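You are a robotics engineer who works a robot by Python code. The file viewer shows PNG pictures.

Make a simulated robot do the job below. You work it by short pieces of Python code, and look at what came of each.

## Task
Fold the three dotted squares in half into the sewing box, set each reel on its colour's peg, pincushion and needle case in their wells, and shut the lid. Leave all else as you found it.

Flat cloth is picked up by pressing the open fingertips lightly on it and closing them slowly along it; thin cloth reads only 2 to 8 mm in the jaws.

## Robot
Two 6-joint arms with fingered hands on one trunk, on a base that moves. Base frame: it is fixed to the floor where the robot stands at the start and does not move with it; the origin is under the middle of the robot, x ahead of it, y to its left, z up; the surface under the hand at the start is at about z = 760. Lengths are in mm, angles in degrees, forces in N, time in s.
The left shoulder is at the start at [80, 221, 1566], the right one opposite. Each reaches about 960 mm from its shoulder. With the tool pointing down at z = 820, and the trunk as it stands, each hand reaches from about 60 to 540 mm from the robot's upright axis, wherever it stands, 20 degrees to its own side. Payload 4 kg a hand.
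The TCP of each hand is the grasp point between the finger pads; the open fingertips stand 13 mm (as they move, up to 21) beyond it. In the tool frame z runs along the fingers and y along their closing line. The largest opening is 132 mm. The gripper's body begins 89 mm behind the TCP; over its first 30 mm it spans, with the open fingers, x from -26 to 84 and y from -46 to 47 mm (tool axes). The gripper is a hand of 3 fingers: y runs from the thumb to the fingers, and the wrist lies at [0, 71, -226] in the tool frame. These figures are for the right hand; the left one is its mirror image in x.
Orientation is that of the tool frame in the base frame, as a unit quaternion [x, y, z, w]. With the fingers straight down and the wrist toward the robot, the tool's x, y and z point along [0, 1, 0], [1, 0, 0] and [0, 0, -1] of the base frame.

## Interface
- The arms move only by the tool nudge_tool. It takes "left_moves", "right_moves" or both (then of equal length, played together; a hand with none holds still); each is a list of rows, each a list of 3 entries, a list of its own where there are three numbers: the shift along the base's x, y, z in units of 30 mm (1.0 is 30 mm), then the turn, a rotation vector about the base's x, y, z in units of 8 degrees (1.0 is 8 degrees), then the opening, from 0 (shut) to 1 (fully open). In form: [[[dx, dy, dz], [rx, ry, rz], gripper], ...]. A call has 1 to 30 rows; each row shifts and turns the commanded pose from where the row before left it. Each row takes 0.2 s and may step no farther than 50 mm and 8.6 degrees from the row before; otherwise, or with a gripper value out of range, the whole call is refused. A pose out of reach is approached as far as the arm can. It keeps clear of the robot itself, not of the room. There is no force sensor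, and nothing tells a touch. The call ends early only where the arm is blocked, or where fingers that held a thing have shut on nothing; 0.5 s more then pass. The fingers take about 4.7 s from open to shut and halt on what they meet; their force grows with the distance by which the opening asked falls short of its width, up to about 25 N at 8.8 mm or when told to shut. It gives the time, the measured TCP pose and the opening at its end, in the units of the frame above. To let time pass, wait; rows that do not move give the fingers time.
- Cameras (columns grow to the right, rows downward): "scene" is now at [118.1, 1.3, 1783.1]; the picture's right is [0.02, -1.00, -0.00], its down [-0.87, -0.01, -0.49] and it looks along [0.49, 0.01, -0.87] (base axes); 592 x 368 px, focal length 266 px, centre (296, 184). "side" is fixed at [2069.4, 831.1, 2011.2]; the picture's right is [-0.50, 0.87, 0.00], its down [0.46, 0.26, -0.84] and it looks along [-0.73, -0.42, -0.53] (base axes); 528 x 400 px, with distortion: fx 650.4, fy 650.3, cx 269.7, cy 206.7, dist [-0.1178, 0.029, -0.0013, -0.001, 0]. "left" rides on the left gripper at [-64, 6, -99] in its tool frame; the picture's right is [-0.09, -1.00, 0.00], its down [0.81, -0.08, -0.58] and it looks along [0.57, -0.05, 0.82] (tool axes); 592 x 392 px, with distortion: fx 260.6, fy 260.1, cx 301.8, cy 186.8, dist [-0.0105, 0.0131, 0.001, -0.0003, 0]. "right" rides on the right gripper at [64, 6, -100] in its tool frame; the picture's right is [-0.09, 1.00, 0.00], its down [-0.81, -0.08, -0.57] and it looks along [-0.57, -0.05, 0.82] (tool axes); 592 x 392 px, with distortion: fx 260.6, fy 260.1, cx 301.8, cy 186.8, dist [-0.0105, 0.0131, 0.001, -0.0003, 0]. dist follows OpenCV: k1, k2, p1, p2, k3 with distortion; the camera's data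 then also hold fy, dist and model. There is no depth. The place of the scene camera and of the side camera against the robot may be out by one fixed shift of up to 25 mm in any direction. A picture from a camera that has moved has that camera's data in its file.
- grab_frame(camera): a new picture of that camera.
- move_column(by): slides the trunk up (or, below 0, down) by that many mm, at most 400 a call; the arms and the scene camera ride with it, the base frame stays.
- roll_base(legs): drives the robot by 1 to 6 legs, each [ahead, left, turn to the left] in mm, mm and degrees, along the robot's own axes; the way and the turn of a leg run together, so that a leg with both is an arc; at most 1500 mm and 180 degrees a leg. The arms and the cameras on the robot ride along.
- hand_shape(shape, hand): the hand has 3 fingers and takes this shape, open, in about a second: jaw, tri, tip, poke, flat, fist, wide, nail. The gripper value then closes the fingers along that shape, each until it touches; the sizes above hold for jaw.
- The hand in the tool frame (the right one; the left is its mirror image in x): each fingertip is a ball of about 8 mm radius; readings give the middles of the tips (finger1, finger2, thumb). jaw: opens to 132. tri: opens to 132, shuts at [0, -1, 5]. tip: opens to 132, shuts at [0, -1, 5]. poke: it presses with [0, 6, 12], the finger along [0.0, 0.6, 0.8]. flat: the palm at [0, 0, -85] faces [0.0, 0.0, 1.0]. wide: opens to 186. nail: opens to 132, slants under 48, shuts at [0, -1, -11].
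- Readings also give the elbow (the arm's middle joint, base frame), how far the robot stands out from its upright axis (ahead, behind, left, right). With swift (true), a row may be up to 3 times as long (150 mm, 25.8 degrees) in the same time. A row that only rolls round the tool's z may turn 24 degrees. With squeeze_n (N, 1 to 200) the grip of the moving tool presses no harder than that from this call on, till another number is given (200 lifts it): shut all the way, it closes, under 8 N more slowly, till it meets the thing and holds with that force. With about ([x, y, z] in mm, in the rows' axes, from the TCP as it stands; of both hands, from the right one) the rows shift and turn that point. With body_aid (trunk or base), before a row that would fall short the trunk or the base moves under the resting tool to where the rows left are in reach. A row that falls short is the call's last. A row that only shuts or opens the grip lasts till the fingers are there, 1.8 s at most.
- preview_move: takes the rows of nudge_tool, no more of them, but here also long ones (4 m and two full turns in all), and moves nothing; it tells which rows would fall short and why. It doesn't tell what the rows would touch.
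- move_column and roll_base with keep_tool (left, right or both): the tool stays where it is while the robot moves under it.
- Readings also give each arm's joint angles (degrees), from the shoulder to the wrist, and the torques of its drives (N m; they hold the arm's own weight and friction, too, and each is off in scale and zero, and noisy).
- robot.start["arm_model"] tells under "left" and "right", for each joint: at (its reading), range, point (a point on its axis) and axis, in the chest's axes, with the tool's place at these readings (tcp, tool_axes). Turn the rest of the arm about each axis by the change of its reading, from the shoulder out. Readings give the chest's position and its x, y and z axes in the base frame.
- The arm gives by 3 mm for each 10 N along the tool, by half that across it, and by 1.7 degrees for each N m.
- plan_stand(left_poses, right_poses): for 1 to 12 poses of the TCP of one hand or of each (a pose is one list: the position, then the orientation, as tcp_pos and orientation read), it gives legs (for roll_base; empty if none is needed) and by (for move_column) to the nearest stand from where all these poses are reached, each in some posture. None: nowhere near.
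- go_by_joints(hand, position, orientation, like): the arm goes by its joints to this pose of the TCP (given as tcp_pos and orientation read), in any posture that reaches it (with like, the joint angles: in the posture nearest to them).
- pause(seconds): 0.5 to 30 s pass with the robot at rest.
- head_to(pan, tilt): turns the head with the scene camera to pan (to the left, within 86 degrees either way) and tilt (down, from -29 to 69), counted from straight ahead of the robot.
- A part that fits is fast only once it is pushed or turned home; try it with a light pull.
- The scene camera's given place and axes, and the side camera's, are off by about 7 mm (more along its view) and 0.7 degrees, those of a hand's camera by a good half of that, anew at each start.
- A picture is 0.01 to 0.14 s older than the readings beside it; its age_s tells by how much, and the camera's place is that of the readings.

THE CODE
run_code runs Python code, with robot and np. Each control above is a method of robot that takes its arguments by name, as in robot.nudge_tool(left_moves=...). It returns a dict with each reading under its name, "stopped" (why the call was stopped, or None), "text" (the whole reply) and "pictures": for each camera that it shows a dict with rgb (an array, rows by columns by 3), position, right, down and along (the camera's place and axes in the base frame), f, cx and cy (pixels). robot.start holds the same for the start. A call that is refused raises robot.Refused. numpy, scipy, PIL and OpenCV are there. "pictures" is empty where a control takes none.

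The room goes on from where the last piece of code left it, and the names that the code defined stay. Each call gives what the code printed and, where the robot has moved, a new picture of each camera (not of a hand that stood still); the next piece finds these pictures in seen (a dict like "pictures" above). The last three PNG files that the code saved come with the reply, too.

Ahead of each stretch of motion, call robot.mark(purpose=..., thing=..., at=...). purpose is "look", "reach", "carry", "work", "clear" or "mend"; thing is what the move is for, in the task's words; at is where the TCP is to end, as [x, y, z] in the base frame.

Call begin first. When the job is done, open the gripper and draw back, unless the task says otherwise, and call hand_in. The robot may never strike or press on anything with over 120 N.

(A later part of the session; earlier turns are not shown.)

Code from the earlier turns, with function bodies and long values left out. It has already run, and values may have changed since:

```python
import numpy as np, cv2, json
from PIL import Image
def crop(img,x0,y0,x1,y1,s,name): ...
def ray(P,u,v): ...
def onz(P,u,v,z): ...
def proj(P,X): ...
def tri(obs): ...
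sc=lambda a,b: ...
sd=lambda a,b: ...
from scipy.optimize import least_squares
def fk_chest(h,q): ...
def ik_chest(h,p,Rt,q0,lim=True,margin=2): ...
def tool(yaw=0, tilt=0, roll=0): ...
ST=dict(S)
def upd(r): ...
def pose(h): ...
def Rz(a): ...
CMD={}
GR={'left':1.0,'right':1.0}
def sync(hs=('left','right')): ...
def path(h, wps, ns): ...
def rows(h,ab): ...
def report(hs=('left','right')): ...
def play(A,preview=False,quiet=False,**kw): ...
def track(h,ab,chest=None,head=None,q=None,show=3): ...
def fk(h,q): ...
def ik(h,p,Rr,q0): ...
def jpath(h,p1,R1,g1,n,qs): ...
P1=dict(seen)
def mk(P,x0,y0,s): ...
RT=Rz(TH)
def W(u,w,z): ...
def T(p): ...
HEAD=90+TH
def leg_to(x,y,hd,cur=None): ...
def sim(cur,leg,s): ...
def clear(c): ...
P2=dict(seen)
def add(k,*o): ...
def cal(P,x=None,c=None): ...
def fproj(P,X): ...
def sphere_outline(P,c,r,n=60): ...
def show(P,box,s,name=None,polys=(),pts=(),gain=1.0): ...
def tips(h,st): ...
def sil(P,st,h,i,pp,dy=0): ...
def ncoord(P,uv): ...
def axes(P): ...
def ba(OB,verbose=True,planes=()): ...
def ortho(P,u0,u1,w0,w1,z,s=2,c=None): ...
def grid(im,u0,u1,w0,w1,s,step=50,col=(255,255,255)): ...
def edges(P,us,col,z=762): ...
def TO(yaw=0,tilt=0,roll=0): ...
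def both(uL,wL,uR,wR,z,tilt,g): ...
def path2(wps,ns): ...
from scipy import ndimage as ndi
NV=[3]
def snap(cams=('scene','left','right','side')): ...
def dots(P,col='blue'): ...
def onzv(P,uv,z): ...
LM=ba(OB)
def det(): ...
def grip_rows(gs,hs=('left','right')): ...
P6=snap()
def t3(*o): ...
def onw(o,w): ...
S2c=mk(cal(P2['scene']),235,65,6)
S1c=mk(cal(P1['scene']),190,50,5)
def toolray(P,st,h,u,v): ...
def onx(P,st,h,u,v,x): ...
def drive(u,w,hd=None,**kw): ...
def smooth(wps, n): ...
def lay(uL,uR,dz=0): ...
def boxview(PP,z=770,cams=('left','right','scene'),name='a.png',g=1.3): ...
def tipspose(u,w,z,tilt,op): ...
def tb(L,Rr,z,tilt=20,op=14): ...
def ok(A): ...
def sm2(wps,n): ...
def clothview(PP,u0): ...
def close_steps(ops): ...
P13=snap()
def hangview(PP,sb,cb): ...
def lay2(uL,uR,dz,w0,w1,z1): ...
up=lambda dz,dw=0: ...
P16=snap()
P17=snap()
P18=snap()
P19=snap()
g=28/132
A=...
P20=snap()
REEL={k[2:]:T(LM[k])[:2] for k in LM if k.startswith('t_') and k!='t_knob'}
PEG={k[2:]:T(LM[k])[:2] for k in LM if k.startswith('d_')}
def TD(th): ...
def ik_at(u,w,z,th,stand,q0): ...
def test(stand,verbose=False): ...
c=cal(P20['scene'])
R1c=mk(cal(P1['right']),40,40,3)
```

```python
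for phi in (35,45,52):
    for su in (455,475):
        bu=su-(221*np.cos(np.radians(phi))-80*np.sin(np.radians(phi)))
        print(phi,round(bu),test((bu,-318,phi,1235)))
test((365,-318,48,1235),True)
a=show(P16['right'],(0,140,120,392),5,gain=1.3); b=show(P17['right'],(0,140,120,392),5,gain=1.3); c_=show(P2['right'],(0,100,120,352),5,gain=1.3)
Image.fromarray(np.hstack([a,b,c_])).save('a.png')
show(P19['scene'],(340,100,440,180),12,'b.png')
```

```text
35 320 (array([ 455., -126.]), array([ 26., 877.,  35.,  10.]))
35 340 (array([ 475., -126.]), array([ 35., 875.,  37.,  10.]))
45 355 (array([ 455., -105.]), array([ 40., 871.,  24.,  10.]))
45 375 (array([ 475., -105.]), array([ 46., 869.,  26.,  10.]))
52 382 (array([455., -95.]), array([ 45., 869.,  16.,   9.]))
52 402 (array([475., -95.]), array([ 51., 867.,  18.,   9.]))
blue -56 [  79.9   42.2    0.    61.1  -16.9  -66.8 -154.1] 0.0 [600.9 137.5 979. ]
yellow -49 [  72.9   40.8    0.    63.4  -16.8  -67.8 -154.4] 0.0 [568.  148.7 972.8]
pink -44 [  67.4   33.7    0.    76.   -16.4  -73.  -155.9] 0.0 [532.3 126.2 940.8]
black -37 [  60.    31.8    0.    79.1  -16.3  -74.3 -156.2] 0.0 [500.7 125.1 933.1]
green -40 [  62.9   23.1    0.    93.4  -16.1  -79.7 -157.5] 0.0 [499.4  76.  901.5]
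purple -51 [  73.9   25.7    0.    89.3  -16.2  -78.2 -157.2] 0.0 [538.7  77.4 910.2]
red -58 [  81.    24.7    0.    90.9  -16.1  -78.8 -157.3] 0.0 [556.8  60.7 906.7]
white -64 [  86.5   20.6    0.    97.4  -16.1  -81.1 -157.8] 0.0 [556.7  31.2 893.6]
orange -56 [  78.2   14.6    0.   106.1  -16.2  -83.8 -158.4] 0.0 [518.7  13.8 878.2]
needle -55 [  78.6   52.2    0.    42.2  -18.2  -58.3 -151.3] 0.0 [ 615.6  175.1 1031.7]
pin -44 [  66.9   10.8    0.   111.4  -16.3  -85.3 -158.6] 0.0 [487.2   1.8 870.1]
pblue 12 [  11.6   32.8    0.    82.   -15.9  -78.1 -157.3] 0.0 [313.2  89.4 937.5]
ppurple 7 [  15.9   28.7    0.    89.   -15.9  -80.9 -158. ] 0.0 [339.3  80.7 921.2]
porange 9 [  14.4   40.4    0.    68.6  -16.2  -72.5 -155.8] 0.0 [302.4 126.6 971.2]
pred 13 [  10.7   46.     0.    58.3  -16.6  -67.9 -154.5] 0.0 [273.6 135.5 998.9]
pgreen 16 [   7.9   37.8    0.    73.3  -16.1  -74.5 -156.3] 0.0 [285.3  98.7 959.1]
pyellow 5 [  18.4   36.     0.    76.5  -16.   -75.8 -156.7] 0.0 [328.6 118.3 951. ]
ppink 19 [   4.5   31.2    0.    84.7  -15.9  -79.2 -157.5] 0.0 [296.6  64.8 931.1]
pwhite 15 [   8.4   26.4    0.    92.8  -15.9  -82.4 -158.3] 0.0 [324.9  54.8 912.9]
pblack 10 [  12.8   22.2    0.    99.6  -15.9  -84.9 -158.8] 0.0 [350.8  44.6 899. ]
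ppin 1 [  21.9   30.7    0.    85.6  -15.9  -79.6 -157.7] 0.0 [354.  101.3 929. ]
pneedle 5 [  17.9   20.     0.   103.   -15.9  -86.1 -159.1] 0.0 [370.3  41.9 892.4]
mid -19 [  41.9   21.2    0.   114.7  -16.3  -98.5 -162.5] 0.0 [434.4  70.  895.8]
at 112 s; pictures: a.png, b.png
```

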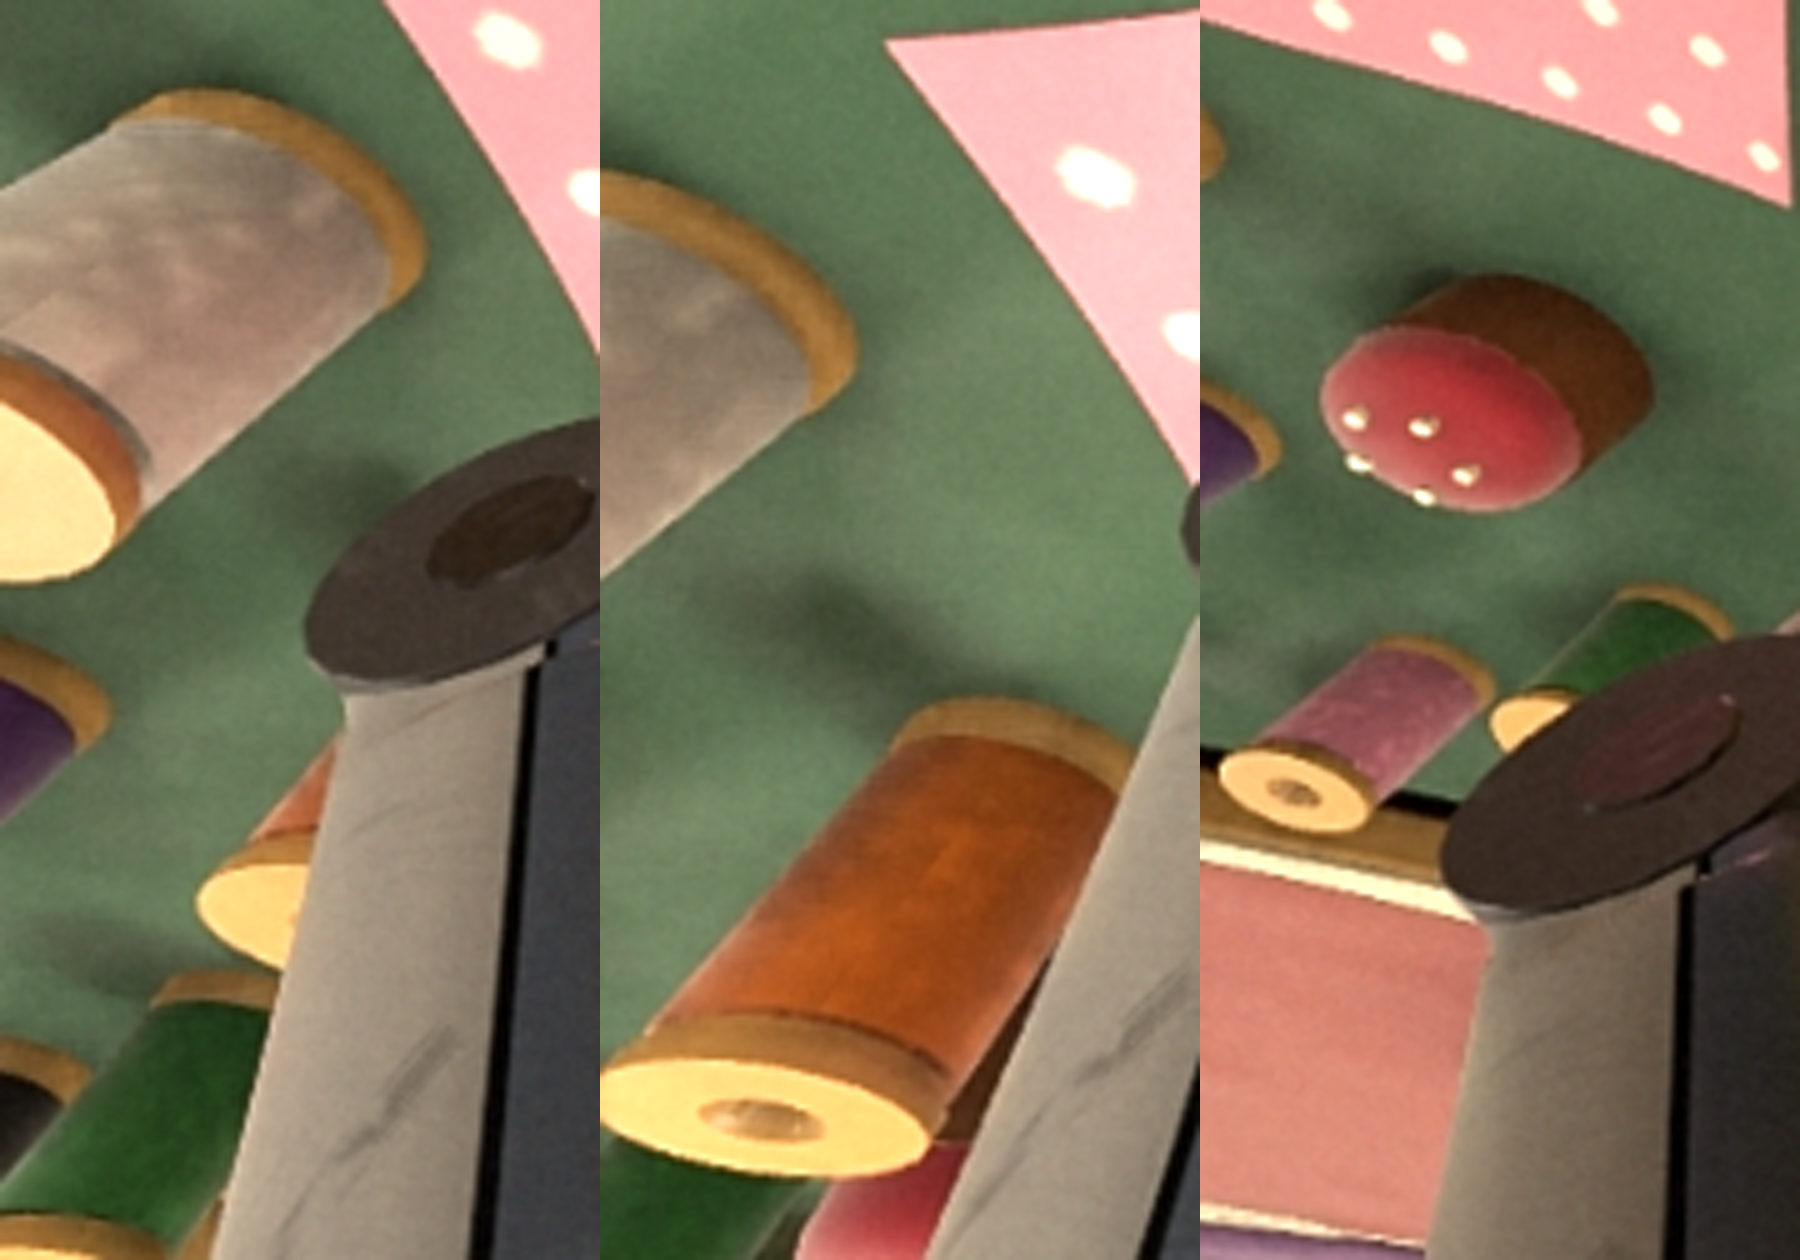

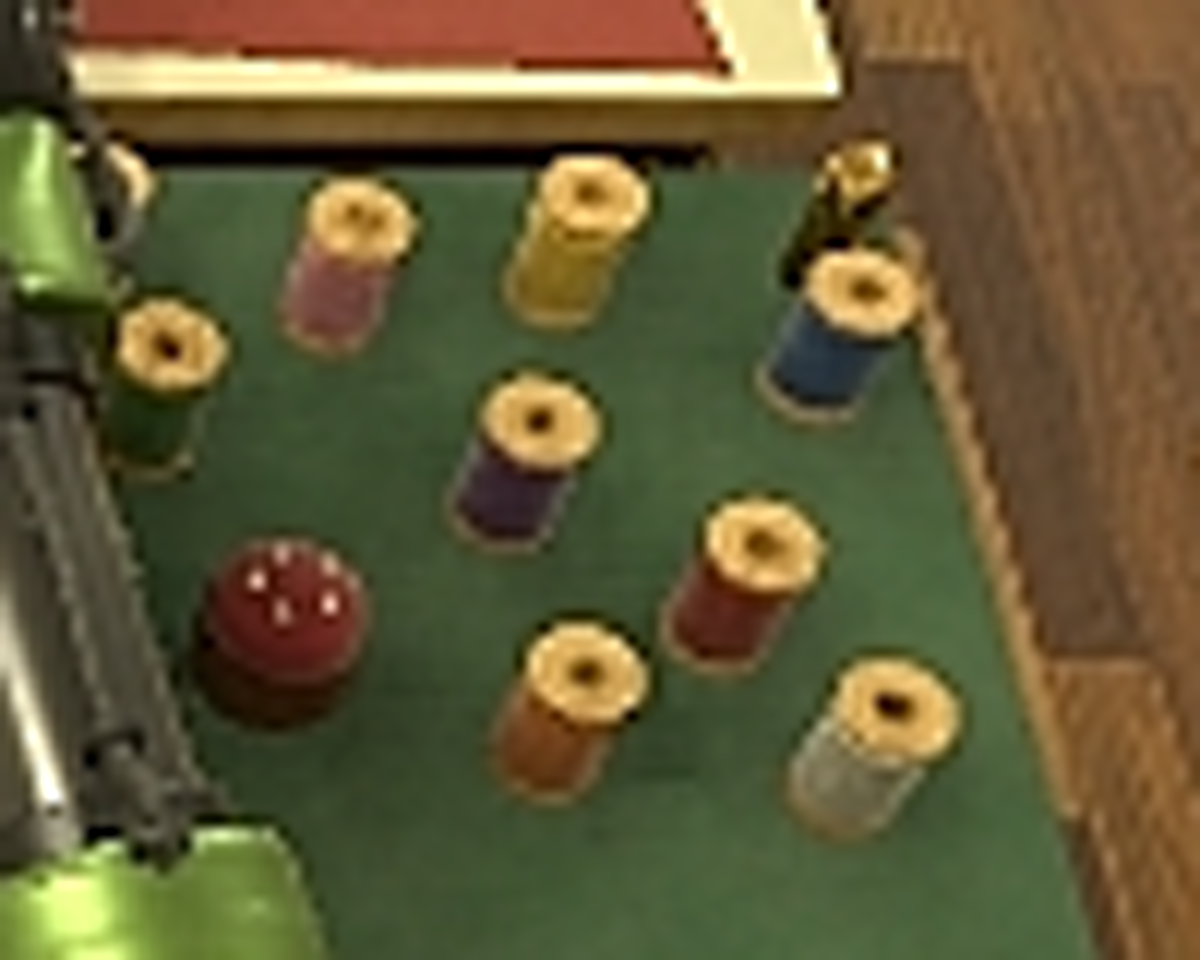

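```python
HS=np.array([[12,30,5,8],[-12,30,5,8],[0,-31,4,9],[12,42,-15,10],[-12,42,-15,10],[0,-43,-17,10],[12,49,-49,12],[-12,49,-49,12],[0,-53,-48,12],[12,40,-75,13],[-12,40,-75,13],[0,-40,-75,13],[0,0,-115,47],[64,6,-100,24],[0,35,-170,50],[0,71,-226,75]],float)
def lidclear(p,Rr):
    C_=T(p+HS[:,:3]@Rr.T); a=np.radians(4.5); d=C_-[0,520,810]
    n=d[:,1]*np.cos(a)-d[:,2]*np.sin(a); l=d[:,1]*np.sin(a)+d[:,2]*np.cos(a)
    q=np.c_[np.maximum(6-C_[:,0],C_[:,0]-562),np.maximum(-n,n-37),np.maximum(-l,l-192)]
    return (np.linalg.norm(np.maximum(q,0),axis=1)+np.minimum(q.max(1),0)-HS[:,3]).min()
def PO(u,w,z,th,op): return (W(u,w,z),TD(th),op/132)
def sm(wps,n,h='right'): return smooth([(CMD[h][0],CMD[h][1],GR[h])]+wps,n)
robot.mark(purpose='reach',thing='pink reel',at=W(693,493,801.5).tolist())
A={'right':sm([PO(610,400,892,-25,40),PO(688,478,880,-44,50)],10),'left':sm([(W(200,200,905),TO(-160),28/132),(W(140,85,905),TO(-140),28/132)],10,'left')}
print([round(lidclear(*a[:2])) for a in A['right']]); 
for h in A: track(h,A[h],show=20)
if ok(A):
    r=play(A)
    r=drive(368,-320,HEAD+42,keep_tool='right'); det(); print(ST['right_joint angles'])
```

```text
[102, 97, 90, 89, 96, 92, 89, 88, 89, 90]
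right 0 [ -13.2   30.2    0.    83.6  -10.2  -75.2 -165.4] 0.0 elb [1040. -546. 1012.]
right 9 [  -0.5   54.9    0.    36.7  -29.6  -63.7 -129.8] 0.0 elb [1100.4 -439.5 1133. ]
left 0 [ -10.7   26.     0.    90.8   -8.9  -78.  -167.5] 0.0 elb [ 685.4 -525.4  996.8]
left 9 [   2.3   -8.6    0.   138.4  -23.8  -96.2 -151.3] 0.0 elb [ 625.2 -733.4  940. ]
right tcp [1189.4  -51.8  879.3] err [-1.7  0.9 -0.7] rot [-0.1  0.   0. ] open 49.3 q [  -0.3   53.6    0.    40.   -29.3  -65.3 -130.7]
left tcp [ 605.5 -388.5  904.7] err [-1.2  0.8 -0.3] rot [ 0.  -0.1 -0.2] open 28.1 q [   2.3   -8.7    0.   138.9  -23.4  -96.  -151.6]
base [ 372.6 -325.2] 41.8
left [-104.6 -207.4  904.9] 28.1 [[-11.4, 21.2, 4.5], [11.7, 22.5, 5.2], [0.1, -22.5, 4.8]] [-0.1, 5.55, 0.11, 6.73, -0.32, 0.41, -0.11]
right [691.3 476.6 878.8] 49.3 [[11.9, 33.1, 4.3], [-11.1, 32.5, 6.2], [0.5, -34.6, 4.1]] [0.08, 15.85, 0.46, 8.11, -0.17, 0.1, 0.09]
[58.6, 32.0, 0.0, 79.2, -17.9, -75.3, -153.5]
at 122 s; pictures: scene, right, left, side
```

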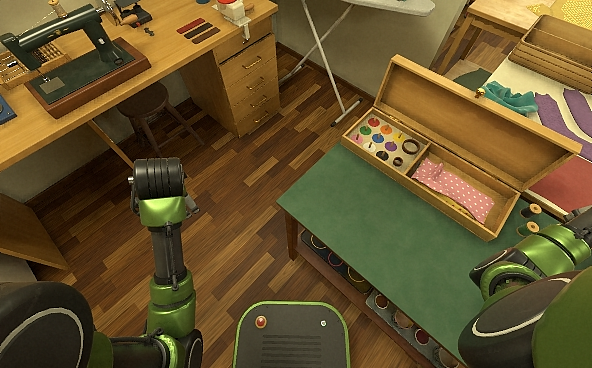

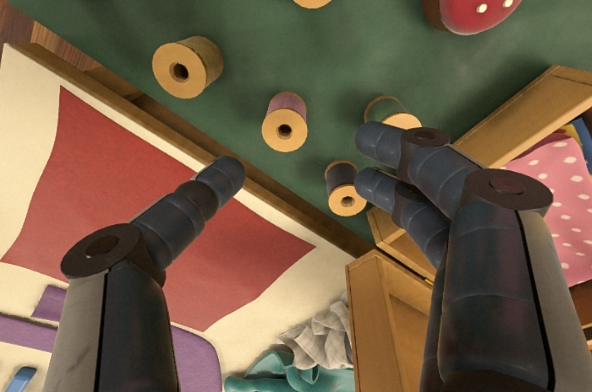

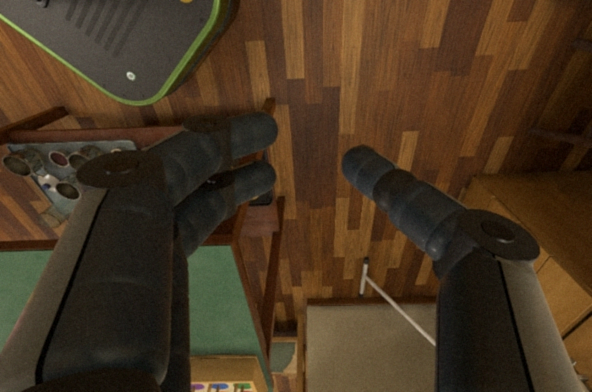

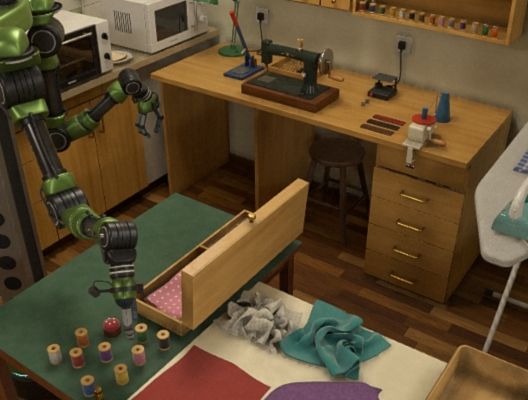

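```python
def circ(c,r,n=48,ax=None,t=None):
    t=np.linspace(0,2*np.pi,n,endpoint=False) if t is None else t
    if ax is None: a,b=np.array([1.,0,0]),np.array([0,1.,0])
    else: ax=ax/np.linalg.norm(ax); a=np.cross([0,1.,0],ax); a/=np.linalg.norm(a); b=np.cross(ax,a)
    return c+r*(np.outer(np.cos(t),a)+np.outer(np.sin(t),b))
def find_edges(img,uv,nrm,rng,mode='any',thr=6):
    s=np.arange(-rng,rng+.01,.25); q=uv[:,None,:]+s[None,:,None]*nrm[:,None,:]; tg=np.c_[-nrm[:,1],nrm[:,0]]
    v=0
    for o in(-.7,0,.7):
        qq=(q+o*tg[:,None,:]).astype(np.float32); v=v+cv2.remap(img,qq[...,0],qq[...,1],cv2.INTER_CUBIC)/3
    g=ndi.gaussian_filter1d(v,2.0,axis=1,order=1,mode='nearest')*4
    m=np.linalg.norm(g,axis=2) if mode=='any' else (-g.sum(2)/1.73 if mode=='fall' else g.sum(2)/1.73)
    i=np.clip(m.argmax(1),1,len(s)-2); k=np.arange(len(uv)); a,b,c_=m[k,i-1],m[k,i],m[k,i+1]
    d=s[i]+.25*np.clip((a-c_)/(2*(a-2*b+c_)-1e-9),-1,1)
    good=(b>thr)&(i>1)&(i<len(s)-2)&(uv[:,0]>3)&(uv[:,0]<588)&(uv[:,1]>3)&(uv[:,1]<388)
    return uv+d[:,None]*nrm,good
def normals(uv):
    t=np.roll(uv,-1,0)-np.roll(uv,1,0); n=np.c_[t[:,1],-t[:,0]]; n/=np.linalg.norm(n,axis=1,keepdims=True)
    if ((uv-uv.mean(0))*n).sum()<0: n=-n
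    return n
def fit_circle(P,c,r,free='xyr',rngs=(5,2.5,1.5),mode='fall',thr=8,maskf=None):
    Q=cal(P); img=P['rgb'].astype(np.float32); x=np.r_[c,r].astype(float); idx=['xyzr'.index(f) for f in free]
    for rng in rngs:
        uv=fproj(Q,circ(x[:3],x[3])); n=normals(uv); e,g=find_edges(img,uv,n,rng,mode,thr)
        if maskf is not None: g&=maskf(uv)
        def f(y):
            z=x.copy(); z[idx]=y; return (((fproj(Q,circ(z[:3],z[3]))-e)*n).sum(1))[g]
        rr=least_squares(f,x[idx],loss='cauchy',f_scale=0.25*rng/1.5); x[idx]=rr.x
    return x,int(g.sum()),round(float(np.median(np.abs(rr.fun))),2),int((np.abs(rr.fun)<.5).sum())
P21=snap(); pl=[]
for k in ('pink','yellow','black'):
    x,n,e,ni=fit_circle(P21['right'],W(*REEL[k],804.5),15); xh,*rest=fit_circle(P21['right'],x[:3],5,rngs=(2,1.5),mode='rise')
    print(k,T(x[:3]),x[3].round(2),n,e,ni,REEL[k],'hole',T(xh[:3]),xh[3].round(2),rest)
    pl+=[(fproj(cal(P21['right']),circ(x[:3],x[3])),(0,255,255)),(fproj(cal(P21['right']),circ(x[:3]-[0,0,44],x[3])),(255,0,0))]
show(P21['right'],(140,20,400,230),6,'a.png',polys=pl)
print(t3((cal(P21['right']),346,202),(cal(P21['right']),346,202+1e-3)) if 0 else '')
Image.fromarray(grid(ortho(P21['scene'],0,260,320,530,788,5),0,260,320,530,5)).save('b.png')
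```

```text
pink [692.3 492.8 804.5] 16.02 48 0.07 47 [692.6 492.8] hole [692.8 492.  804.5] 4.55 [48, 0.1, 48]
yellow [765.9 504.2 804.5] 16.01 48 0.12 47 [764.8 503.9] hole [765.5 503.4 804.5] 4.55 [48, 0.19, 44]
black [613.2 507.7 804.5] 16.08 40 0.07 39 [612.5 507.2] hole [613.  507.8 804.5] 5.85 [48, 0.1, 48]
at 122 s; pictures: a.png, b.png
```

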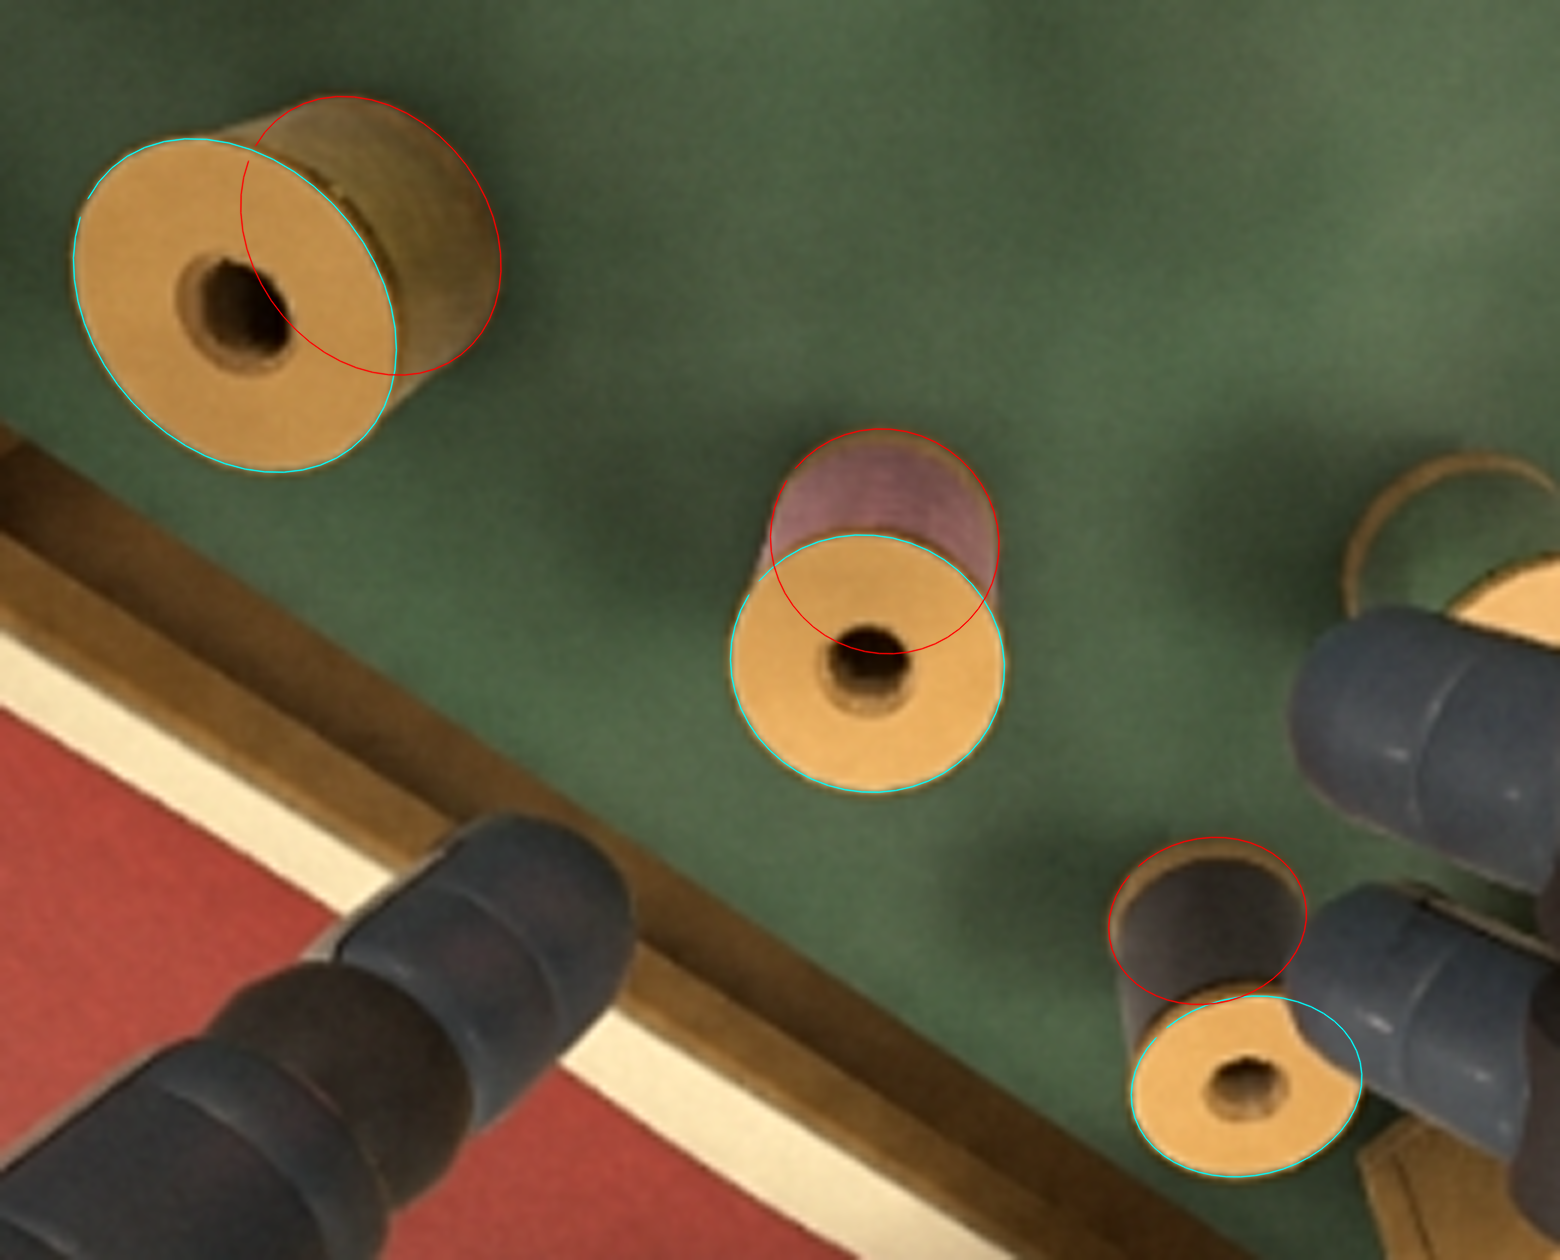

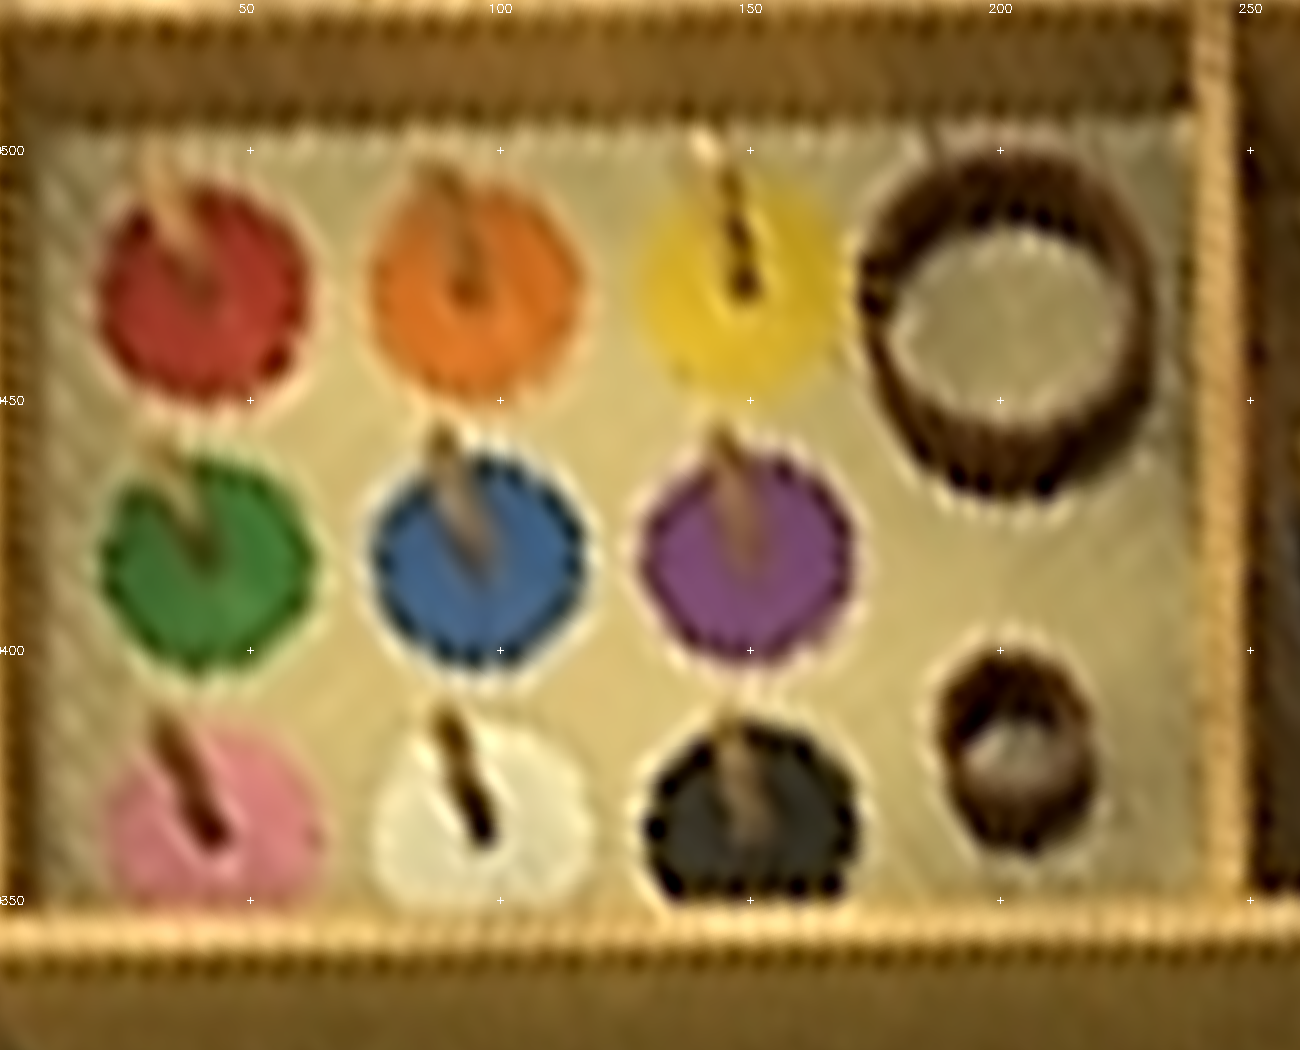

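```python
def at_reel(uv,z,th,op,off=1.4):
    Rr=TD(th); return (W(uv[0],uv[1],z)-off*Rr[:,1],Rr,op/132)
def fix(h='right'):  # steady offset of the arm, measured minus commanded
    return pose(h)[0]-CMD[h][0]
REEL['pink']=np.array([692.3,492.8]); REEL['yellow']=np.array([765.9,504.2]); REEL['black']=np.array([613.2,507.7])
r=play({'right':path('right',[at_reel(REEL['pink'],879,-44,46)],[2])})
r=upd(robot.move_column(by=-68)); sync(); det(); print(ST['chest position'],ST['right_elbow'])
r=play({'right':path('right',[at_reel(REEL['pink'],801.5,-44,46)],[2])}); print(T(pose('right')[0]))
```

```text
right tcp [1197.1  -38.5  879.1] err [-0.8 -1.   0.1] rot [-0.1  0.  -0.2] open 46.1 q [  58.3   34.6    0.    74.8  -18.2  -73.6 -152.6]
left [-104.7 -208.3  837.3] 28.1 [[-11.4, 21.2, 4.5], [11.7, 22.5, 5.2], [0.1, -22.5, 4.8]] [-0.34, 4.82, 0.08, 6.61, -0.34, 0.49, -0.03]
right [692.7 492.9 812.1] 46.1 [[11.7, 31.2, 5.2], [-11.6, 31.0, 5.2], [0.4, -32.1, 3.4]] [0.31, 16.07, 0.52, 8.1, -0.29, 0.21, 0.05]
[795.4, -815.5, 1248.0] [1018.0, -396.0, 961.0]
right tcp [1197.7  -37.3  800.9] err [-0.2  0.2 -0.6] rot [ 0.1 -0.4  0.3] open 46.1 q [  58.2   34.2    0.    73.7  -18.4  -71.7 -152.5]
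[693.1 494.  800.9]
at 125 s; pictures: scene, right, left, side
```

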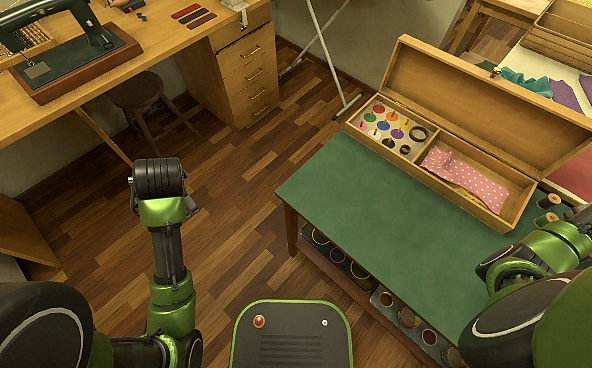

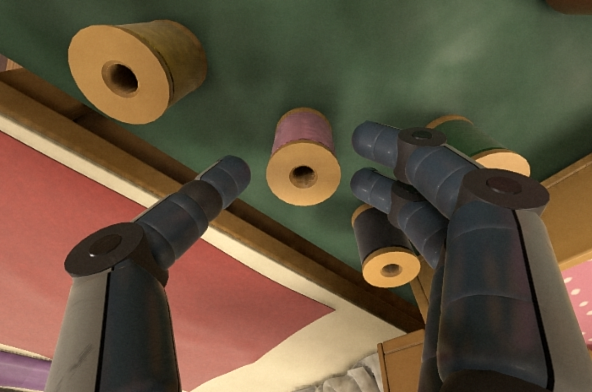

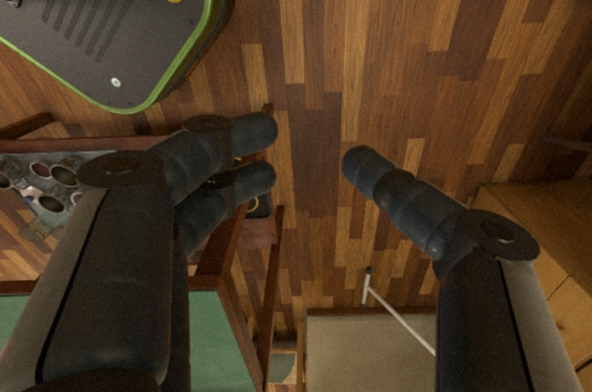

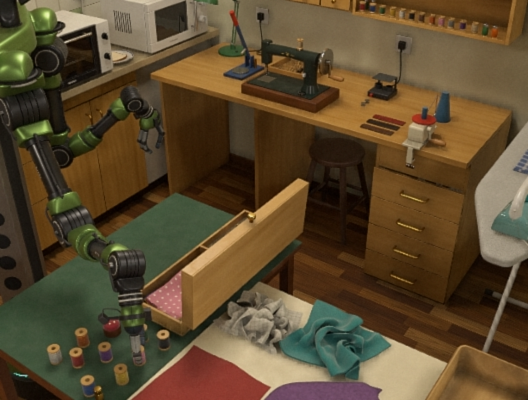

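```python
def grab(c='right'):
    P=dict(robot.grab_frame(camera=c)['pictures'][c]); P['cam']=c; P['stand']=NV[0]; NV[0]+=1; return P
def find_outer(img,uv,nrm,rng,thr=4):
    s=np.arange(-rng,rng+.01,.25); q=uv[:,None,:]+s[None,:,None]*nrm[:,None,:]; tg=np.c_[-nrm[:,1],nrm[:,0]]; v=0
    for o in(-1.4,-.7,0,.7,1.4):
        qq=(q+o*tg[:,None,:]).astype(np.float32); v=v+cv2.remap(img,qq[...,0],qq[...,1],cv2.INTER_CUBIC)/5
    m=np.linalg.norm(ndi.gaussian_filter1d(v,1.6,axis=1,order=1,mode='nearest')*4,axis=2); d=np.zeros(len(uv)); good=np.zeros(len(uv),bool)
    for k in range(len(uv)):
        pk=[i for i in range(1,len(s)-1) if m[k,i]>=m[k,i-1] and m[k,i]>m[k,i+1] and m[k,i]>max(thr,.45*m[k].max())]
        if pk:
            i=pk[-1]; a,b,c_=m[k,i-1:i+2]; d[k]=s[i]+.25*(a-c_)/(2*(a-2*b+c_)-1e-9); good[k]=True
    return uv+d[:,None]*nrm,good
def reel_pose(P,top0,L=44,r=16,name=None,ax0=(0,0),rngs=(4,2,1.5)):
    Q=cal(P); img=P['rgb'].astype(np.float32)
    x=np.r_[fit_circle(P,top0,r,'xy',rngs=(7,4))[0][:3],ax0]
    def model(x):
        ax=np.array([x[3],x[4],1.]); ax/=np.linalg.norm(ax); return circ(x[:3],r,72,ax),circ(x[:3]-L*ax,r,72,ax),ax
    for rng in rngs:
        a,b,ax=model(x); ua,ub=fproj(Q,a),fproj(Q,b); na,nb=normals(ua),normals(ub)
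        ea,ga=find_edges(img,ua,na,min(rng,2.5),'fall',8); eb,gb=find_outer(img,ub,nb,rng)
        dr=ub.mean(0)-ua.mean(0); dr/=np.linalg.norm(dr); gb&=(nb@dr>0.2)
        def f(y):
            a,b,_=model(y); return np.r_[((fproj(Q,a)-ea)*na).sum(1)[ga],((fproj(Q,b)-eb)*nb).sum(1)[gb]]
        rr=least_squares(f,x,loss='cauchy',f_scale=.3,x_scale=[1,1,1,.02,.02]); x=rr.x
    a,b,ax=model(x); p,Rr=pose('right'); top,bot=x[:3],x[:3]-L*ax
    print('reel in tool: top',(top-p)@Rr,'bottom',(bot-p)@Rr,'tilt(u,w)',np.degrees(ax@RT)[:2],'n',ga.sum(),gb.sum(),'med',np.median(np.abs(rr.fun[:ga.sum()])).round(2),np.median(np.abs(rr.fun[ga.sum():])).round(2),'| table top',T(top),'bot',T(bot))
    PL=[(fproj(Q,a),(0,255,255)),(fproj(Q,b),(255,0,0))]
    if name: show(P,(235,60,375,230),6,name,polys=PL,pts=[(e,(255,255,0)) for e in eb[gb]])
    return top,bot,PL
P22=snap()
top,bot,_=reel_pose(P22['right'],W(*REEL['pink'],804.5))
r=play(grip_rows([0],['right']),squeeze_n=8); print(ST['right_fingertips'])
Pg=grab(); top,bot,_=reel_pose(Pg,top,name='a.png')
```

```text
reel in tool: top [ 0.4  1.6 -4. ] bottom [ 0.2  1.7 40. ] tilt(u,w) [-0.1 -0.1] n 72 31 med 0.1 0.08 | table top [692.2 492.6 804.9] bot [692.3 492.7 760.9]
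right tcp [1197.7  -37.6  800.8] err [-0.2 -0.1 -0.7] rot [ 0.1 -0.4  0.3] open 24.8 q [  58.2   34.1    0.    73.7  -18.4  -71.7 -152.5]
[[12.2, 22.1, 4.9], [-12.1, 20.5, 5.3], [0.0, -20.9, 3.7]]
reel in tool: top [ 0.5  2.5 -4.8] bottom [ 0.   0.9 39.2] tilt(u,w) [-1.4 -2. ] n 72 31 med 0.09 0.09 | table top [691.7 491.5 805.6] bot [692.8 493.1 761.6]
at 127 s; pictures: scene, right, side, a.png
```

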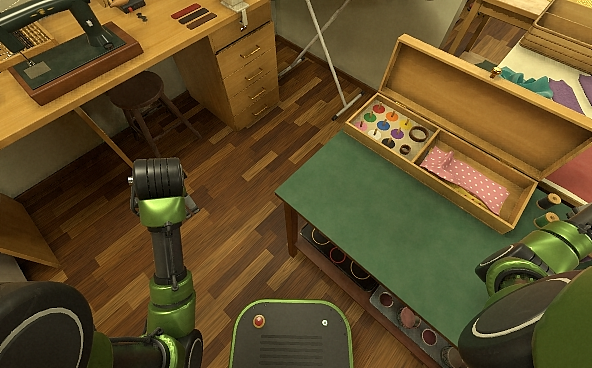

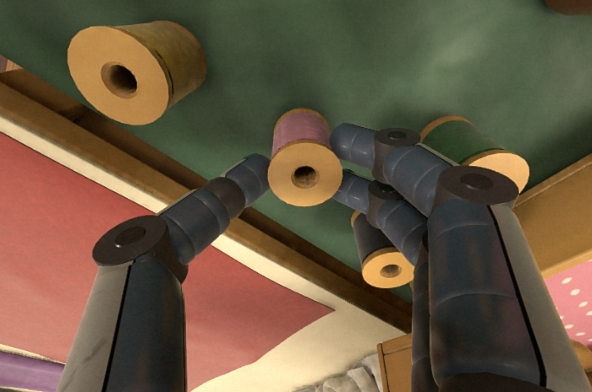

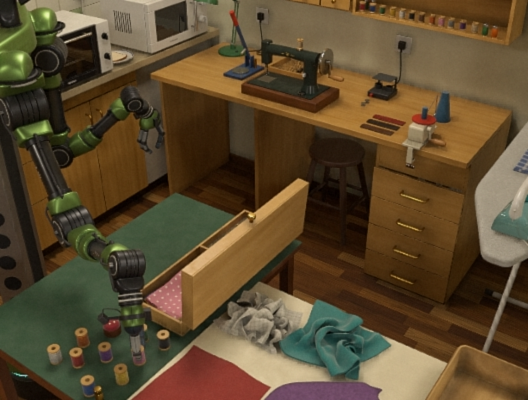

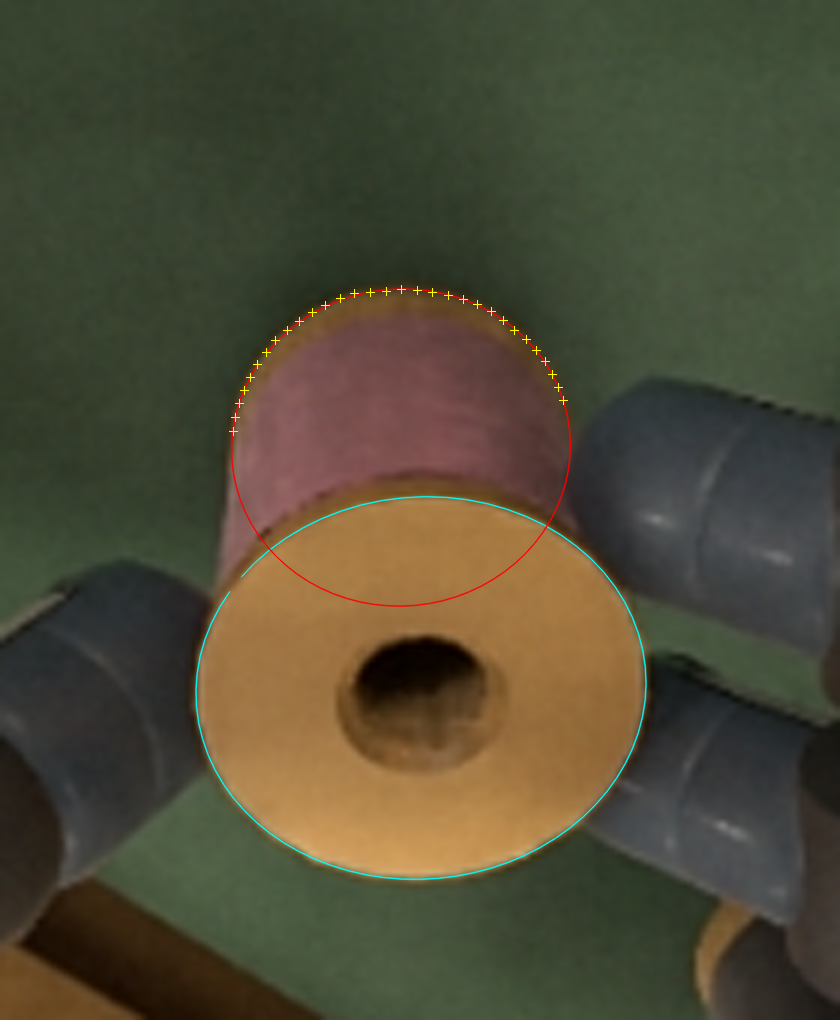

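```python
def shoulder(): return T(np.array(ST['chest position'])+Rz(ST['robot x, y, heading'][2])@[75,-221,0])
def thdir(uv,off=22):
    s=shoulder(); return np.degrees(np.arctan2(s[0]-uv[0],uv[1]-s[1]))-off
def nrows(wps,vmax=46):
    Pp=np.array([CMD['right'][0]]+[w[0] for w in wps]); return int(np.ceil(np.linalg.norm(np.diff(Pp,axis=0),axis=1).sum()*1.27/vmax))
def go(wps,n=None,minclear=8,**kw):
    n=min(30,nrows(wps)) if n is None else n
    while True:
        A={'right':sm(wps,n)}; rw=rows('right',A['right'])
        if max(np.linalg.norm(x[0]) for x in rw)*30<49.5 and max(np.linalg.norm(x[1]) for x in rw)*8<8.5: break
        n+=1
    lc=min(lidclear(*a[:2]) for a in A['right'])
    assert n<=30 and lc>minclear,(n,lc)
    assert ok(A)
    print('rows',n,'lid',round(lc)); return play(A,**kw)
def carry_to(uv,z=888,th=None,off=(0,0)):
    p=T(CMD['right'][0]); R0=CMD['right'][1]; th=thdir(uv) if th is None else th
    v1=(min(p[0]-60,620),min(p[1]-10,432)); v2=(380,min(405,(v1[1]+uv[1])/2))
    wps=[(W(p[0],p[1],p[2]+25),R0,0),(W(p[0]-6,p[1]-4,868),R0,0),PO(*v1,893,thdir(v1,25),0),PO(*v2,902,thdir(v2,25),0),PO(uv[0]+55,uv[1]-12,900,th-4,0),at_reel(np.array(uv)+off,z,th,0)]
    return go(wps)
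robot.mark(purpose='carry',thing='pink reel',at=W(*PEG['pink'],832).tolist())
print(shoulder(),thdir(PEG['pink']))
r=carry_to(PEG['pink'])
```

```text
[ 484.7 -117.1 1248. ] 19.868534055419765
rows 21 lid 54
right tcp [545.4 -99.  887.5] err [-0.5 -0.2 -0.5] rot [0.1 0.2 0.1] open 24.3 q [  -2.3   38.5    0.    81.1  -15.3  -82.3 -158.8]
at 133 s; pictures: scene, right, side
```

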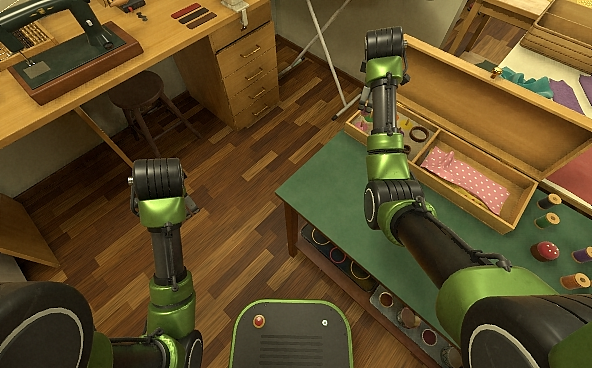

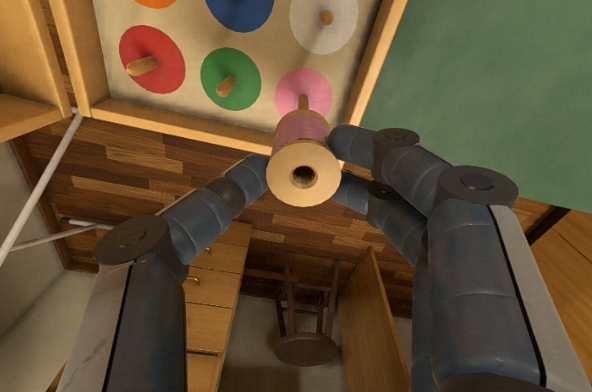

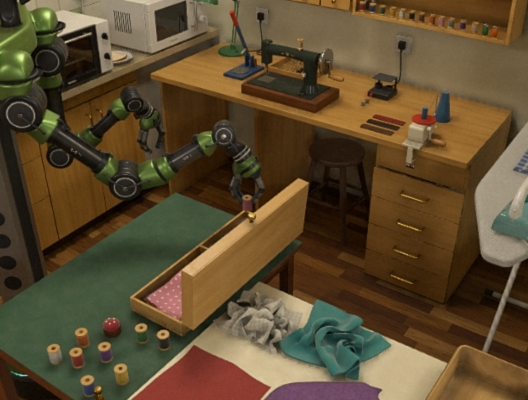

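```python
P23=snap(); P=P23['right']; Q=cal(P); pl=[]
def intool(top_tool):
    p,Rr=pose('right'); return p+Rr@np.array(top_tool,float)
top,bot,PL=reel_pose(P,intool([0.5,2.5,-4.8])); pl+=PL
for k in ('pink','green','red','white','blue'):
    x,n,e,ni=fit_circle(P,W(*PEG[k],787.5),21,'xyr',rngs=(7,3,1.5),mode='any',thr=5)
    print(k,T(x[:3]),x[3].round(2),n,e,ni,PEG[k]); pl.append((fproj(Q,circ(x[:3],x[3])),(0,255,255)))
    pl.append((fproj(Q,np.array([x[:3],x[:3]+[0,0,30]])),(255,255,255)))
show(P,(100,0,400,215),5,'a.png',polys=pl)
# earlier stereo views of the discs
for nm,Pk in (('18r',P18['right']),('13r',P13['right']),('20r',P20['right']),('6r',P6['right']),('6l',P6['left'])):
    print(nm,[(k,T(fit_circle(Pk,W(*PEG[k],787.5),21,'xy',rngs=(3,1.5),mode='any',thr=5)[0][:3])[:2]) for k in ('blue','green','purple')])
```

```text
reel in tool: top [ 0.4  1.6 -4.6] bottom [-0.6  1.3 39.4] tilt(u,w) [1.6 0. ] n 71 31 med 0.1 0.09 | table top [ 51.1 366.5 892.1] bot [ 49.8 366.4 848.1]
pink [ 53.4 367.1 787.5] 21.79 36 0.09 35 [ 51.1 366.7]
green [ 52.5 420.9 787.5] 21.77 48 0.06 48 [ 51.9 420.9]
red [ 51.7 474.8 787.5] 21.79 48 0.06 46 [ 51.5 475.4]
white [107.1 367.8 787.5] 21.82 29 0.07 29 [105.3 367.3]
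blue [106.4 421.7 787.5] 21.8 19 0.07 19 [105.5 421.1]
18r [('blue', array([107.8, 421. ])), ('green', array([ 53.9, 420.4])), ('purple', array([161.5, 421.6]))]
13r [('blue', array([107.8, 421.3])), ('green', array([ 53.6, 420.6])), ('purple', array([162.3, 422.3]))]
20r [('blue', array([109.1, 421.7])), ('green', array([ 55.2, 421.4])), ('purple', array([162.3, 422.2]))]
6r [('blue', array([107.7, 421.3])), ('green', array([ 48.9, 419.2])), ('purple', array([161.4, 421.5]))]
6l [('blue', array([105.2, 421.1])), ('green', array([ 51.4, 420.6])), ('purple', array([158.4, 422.4]))]
at 133 s; pictures: a.png
```

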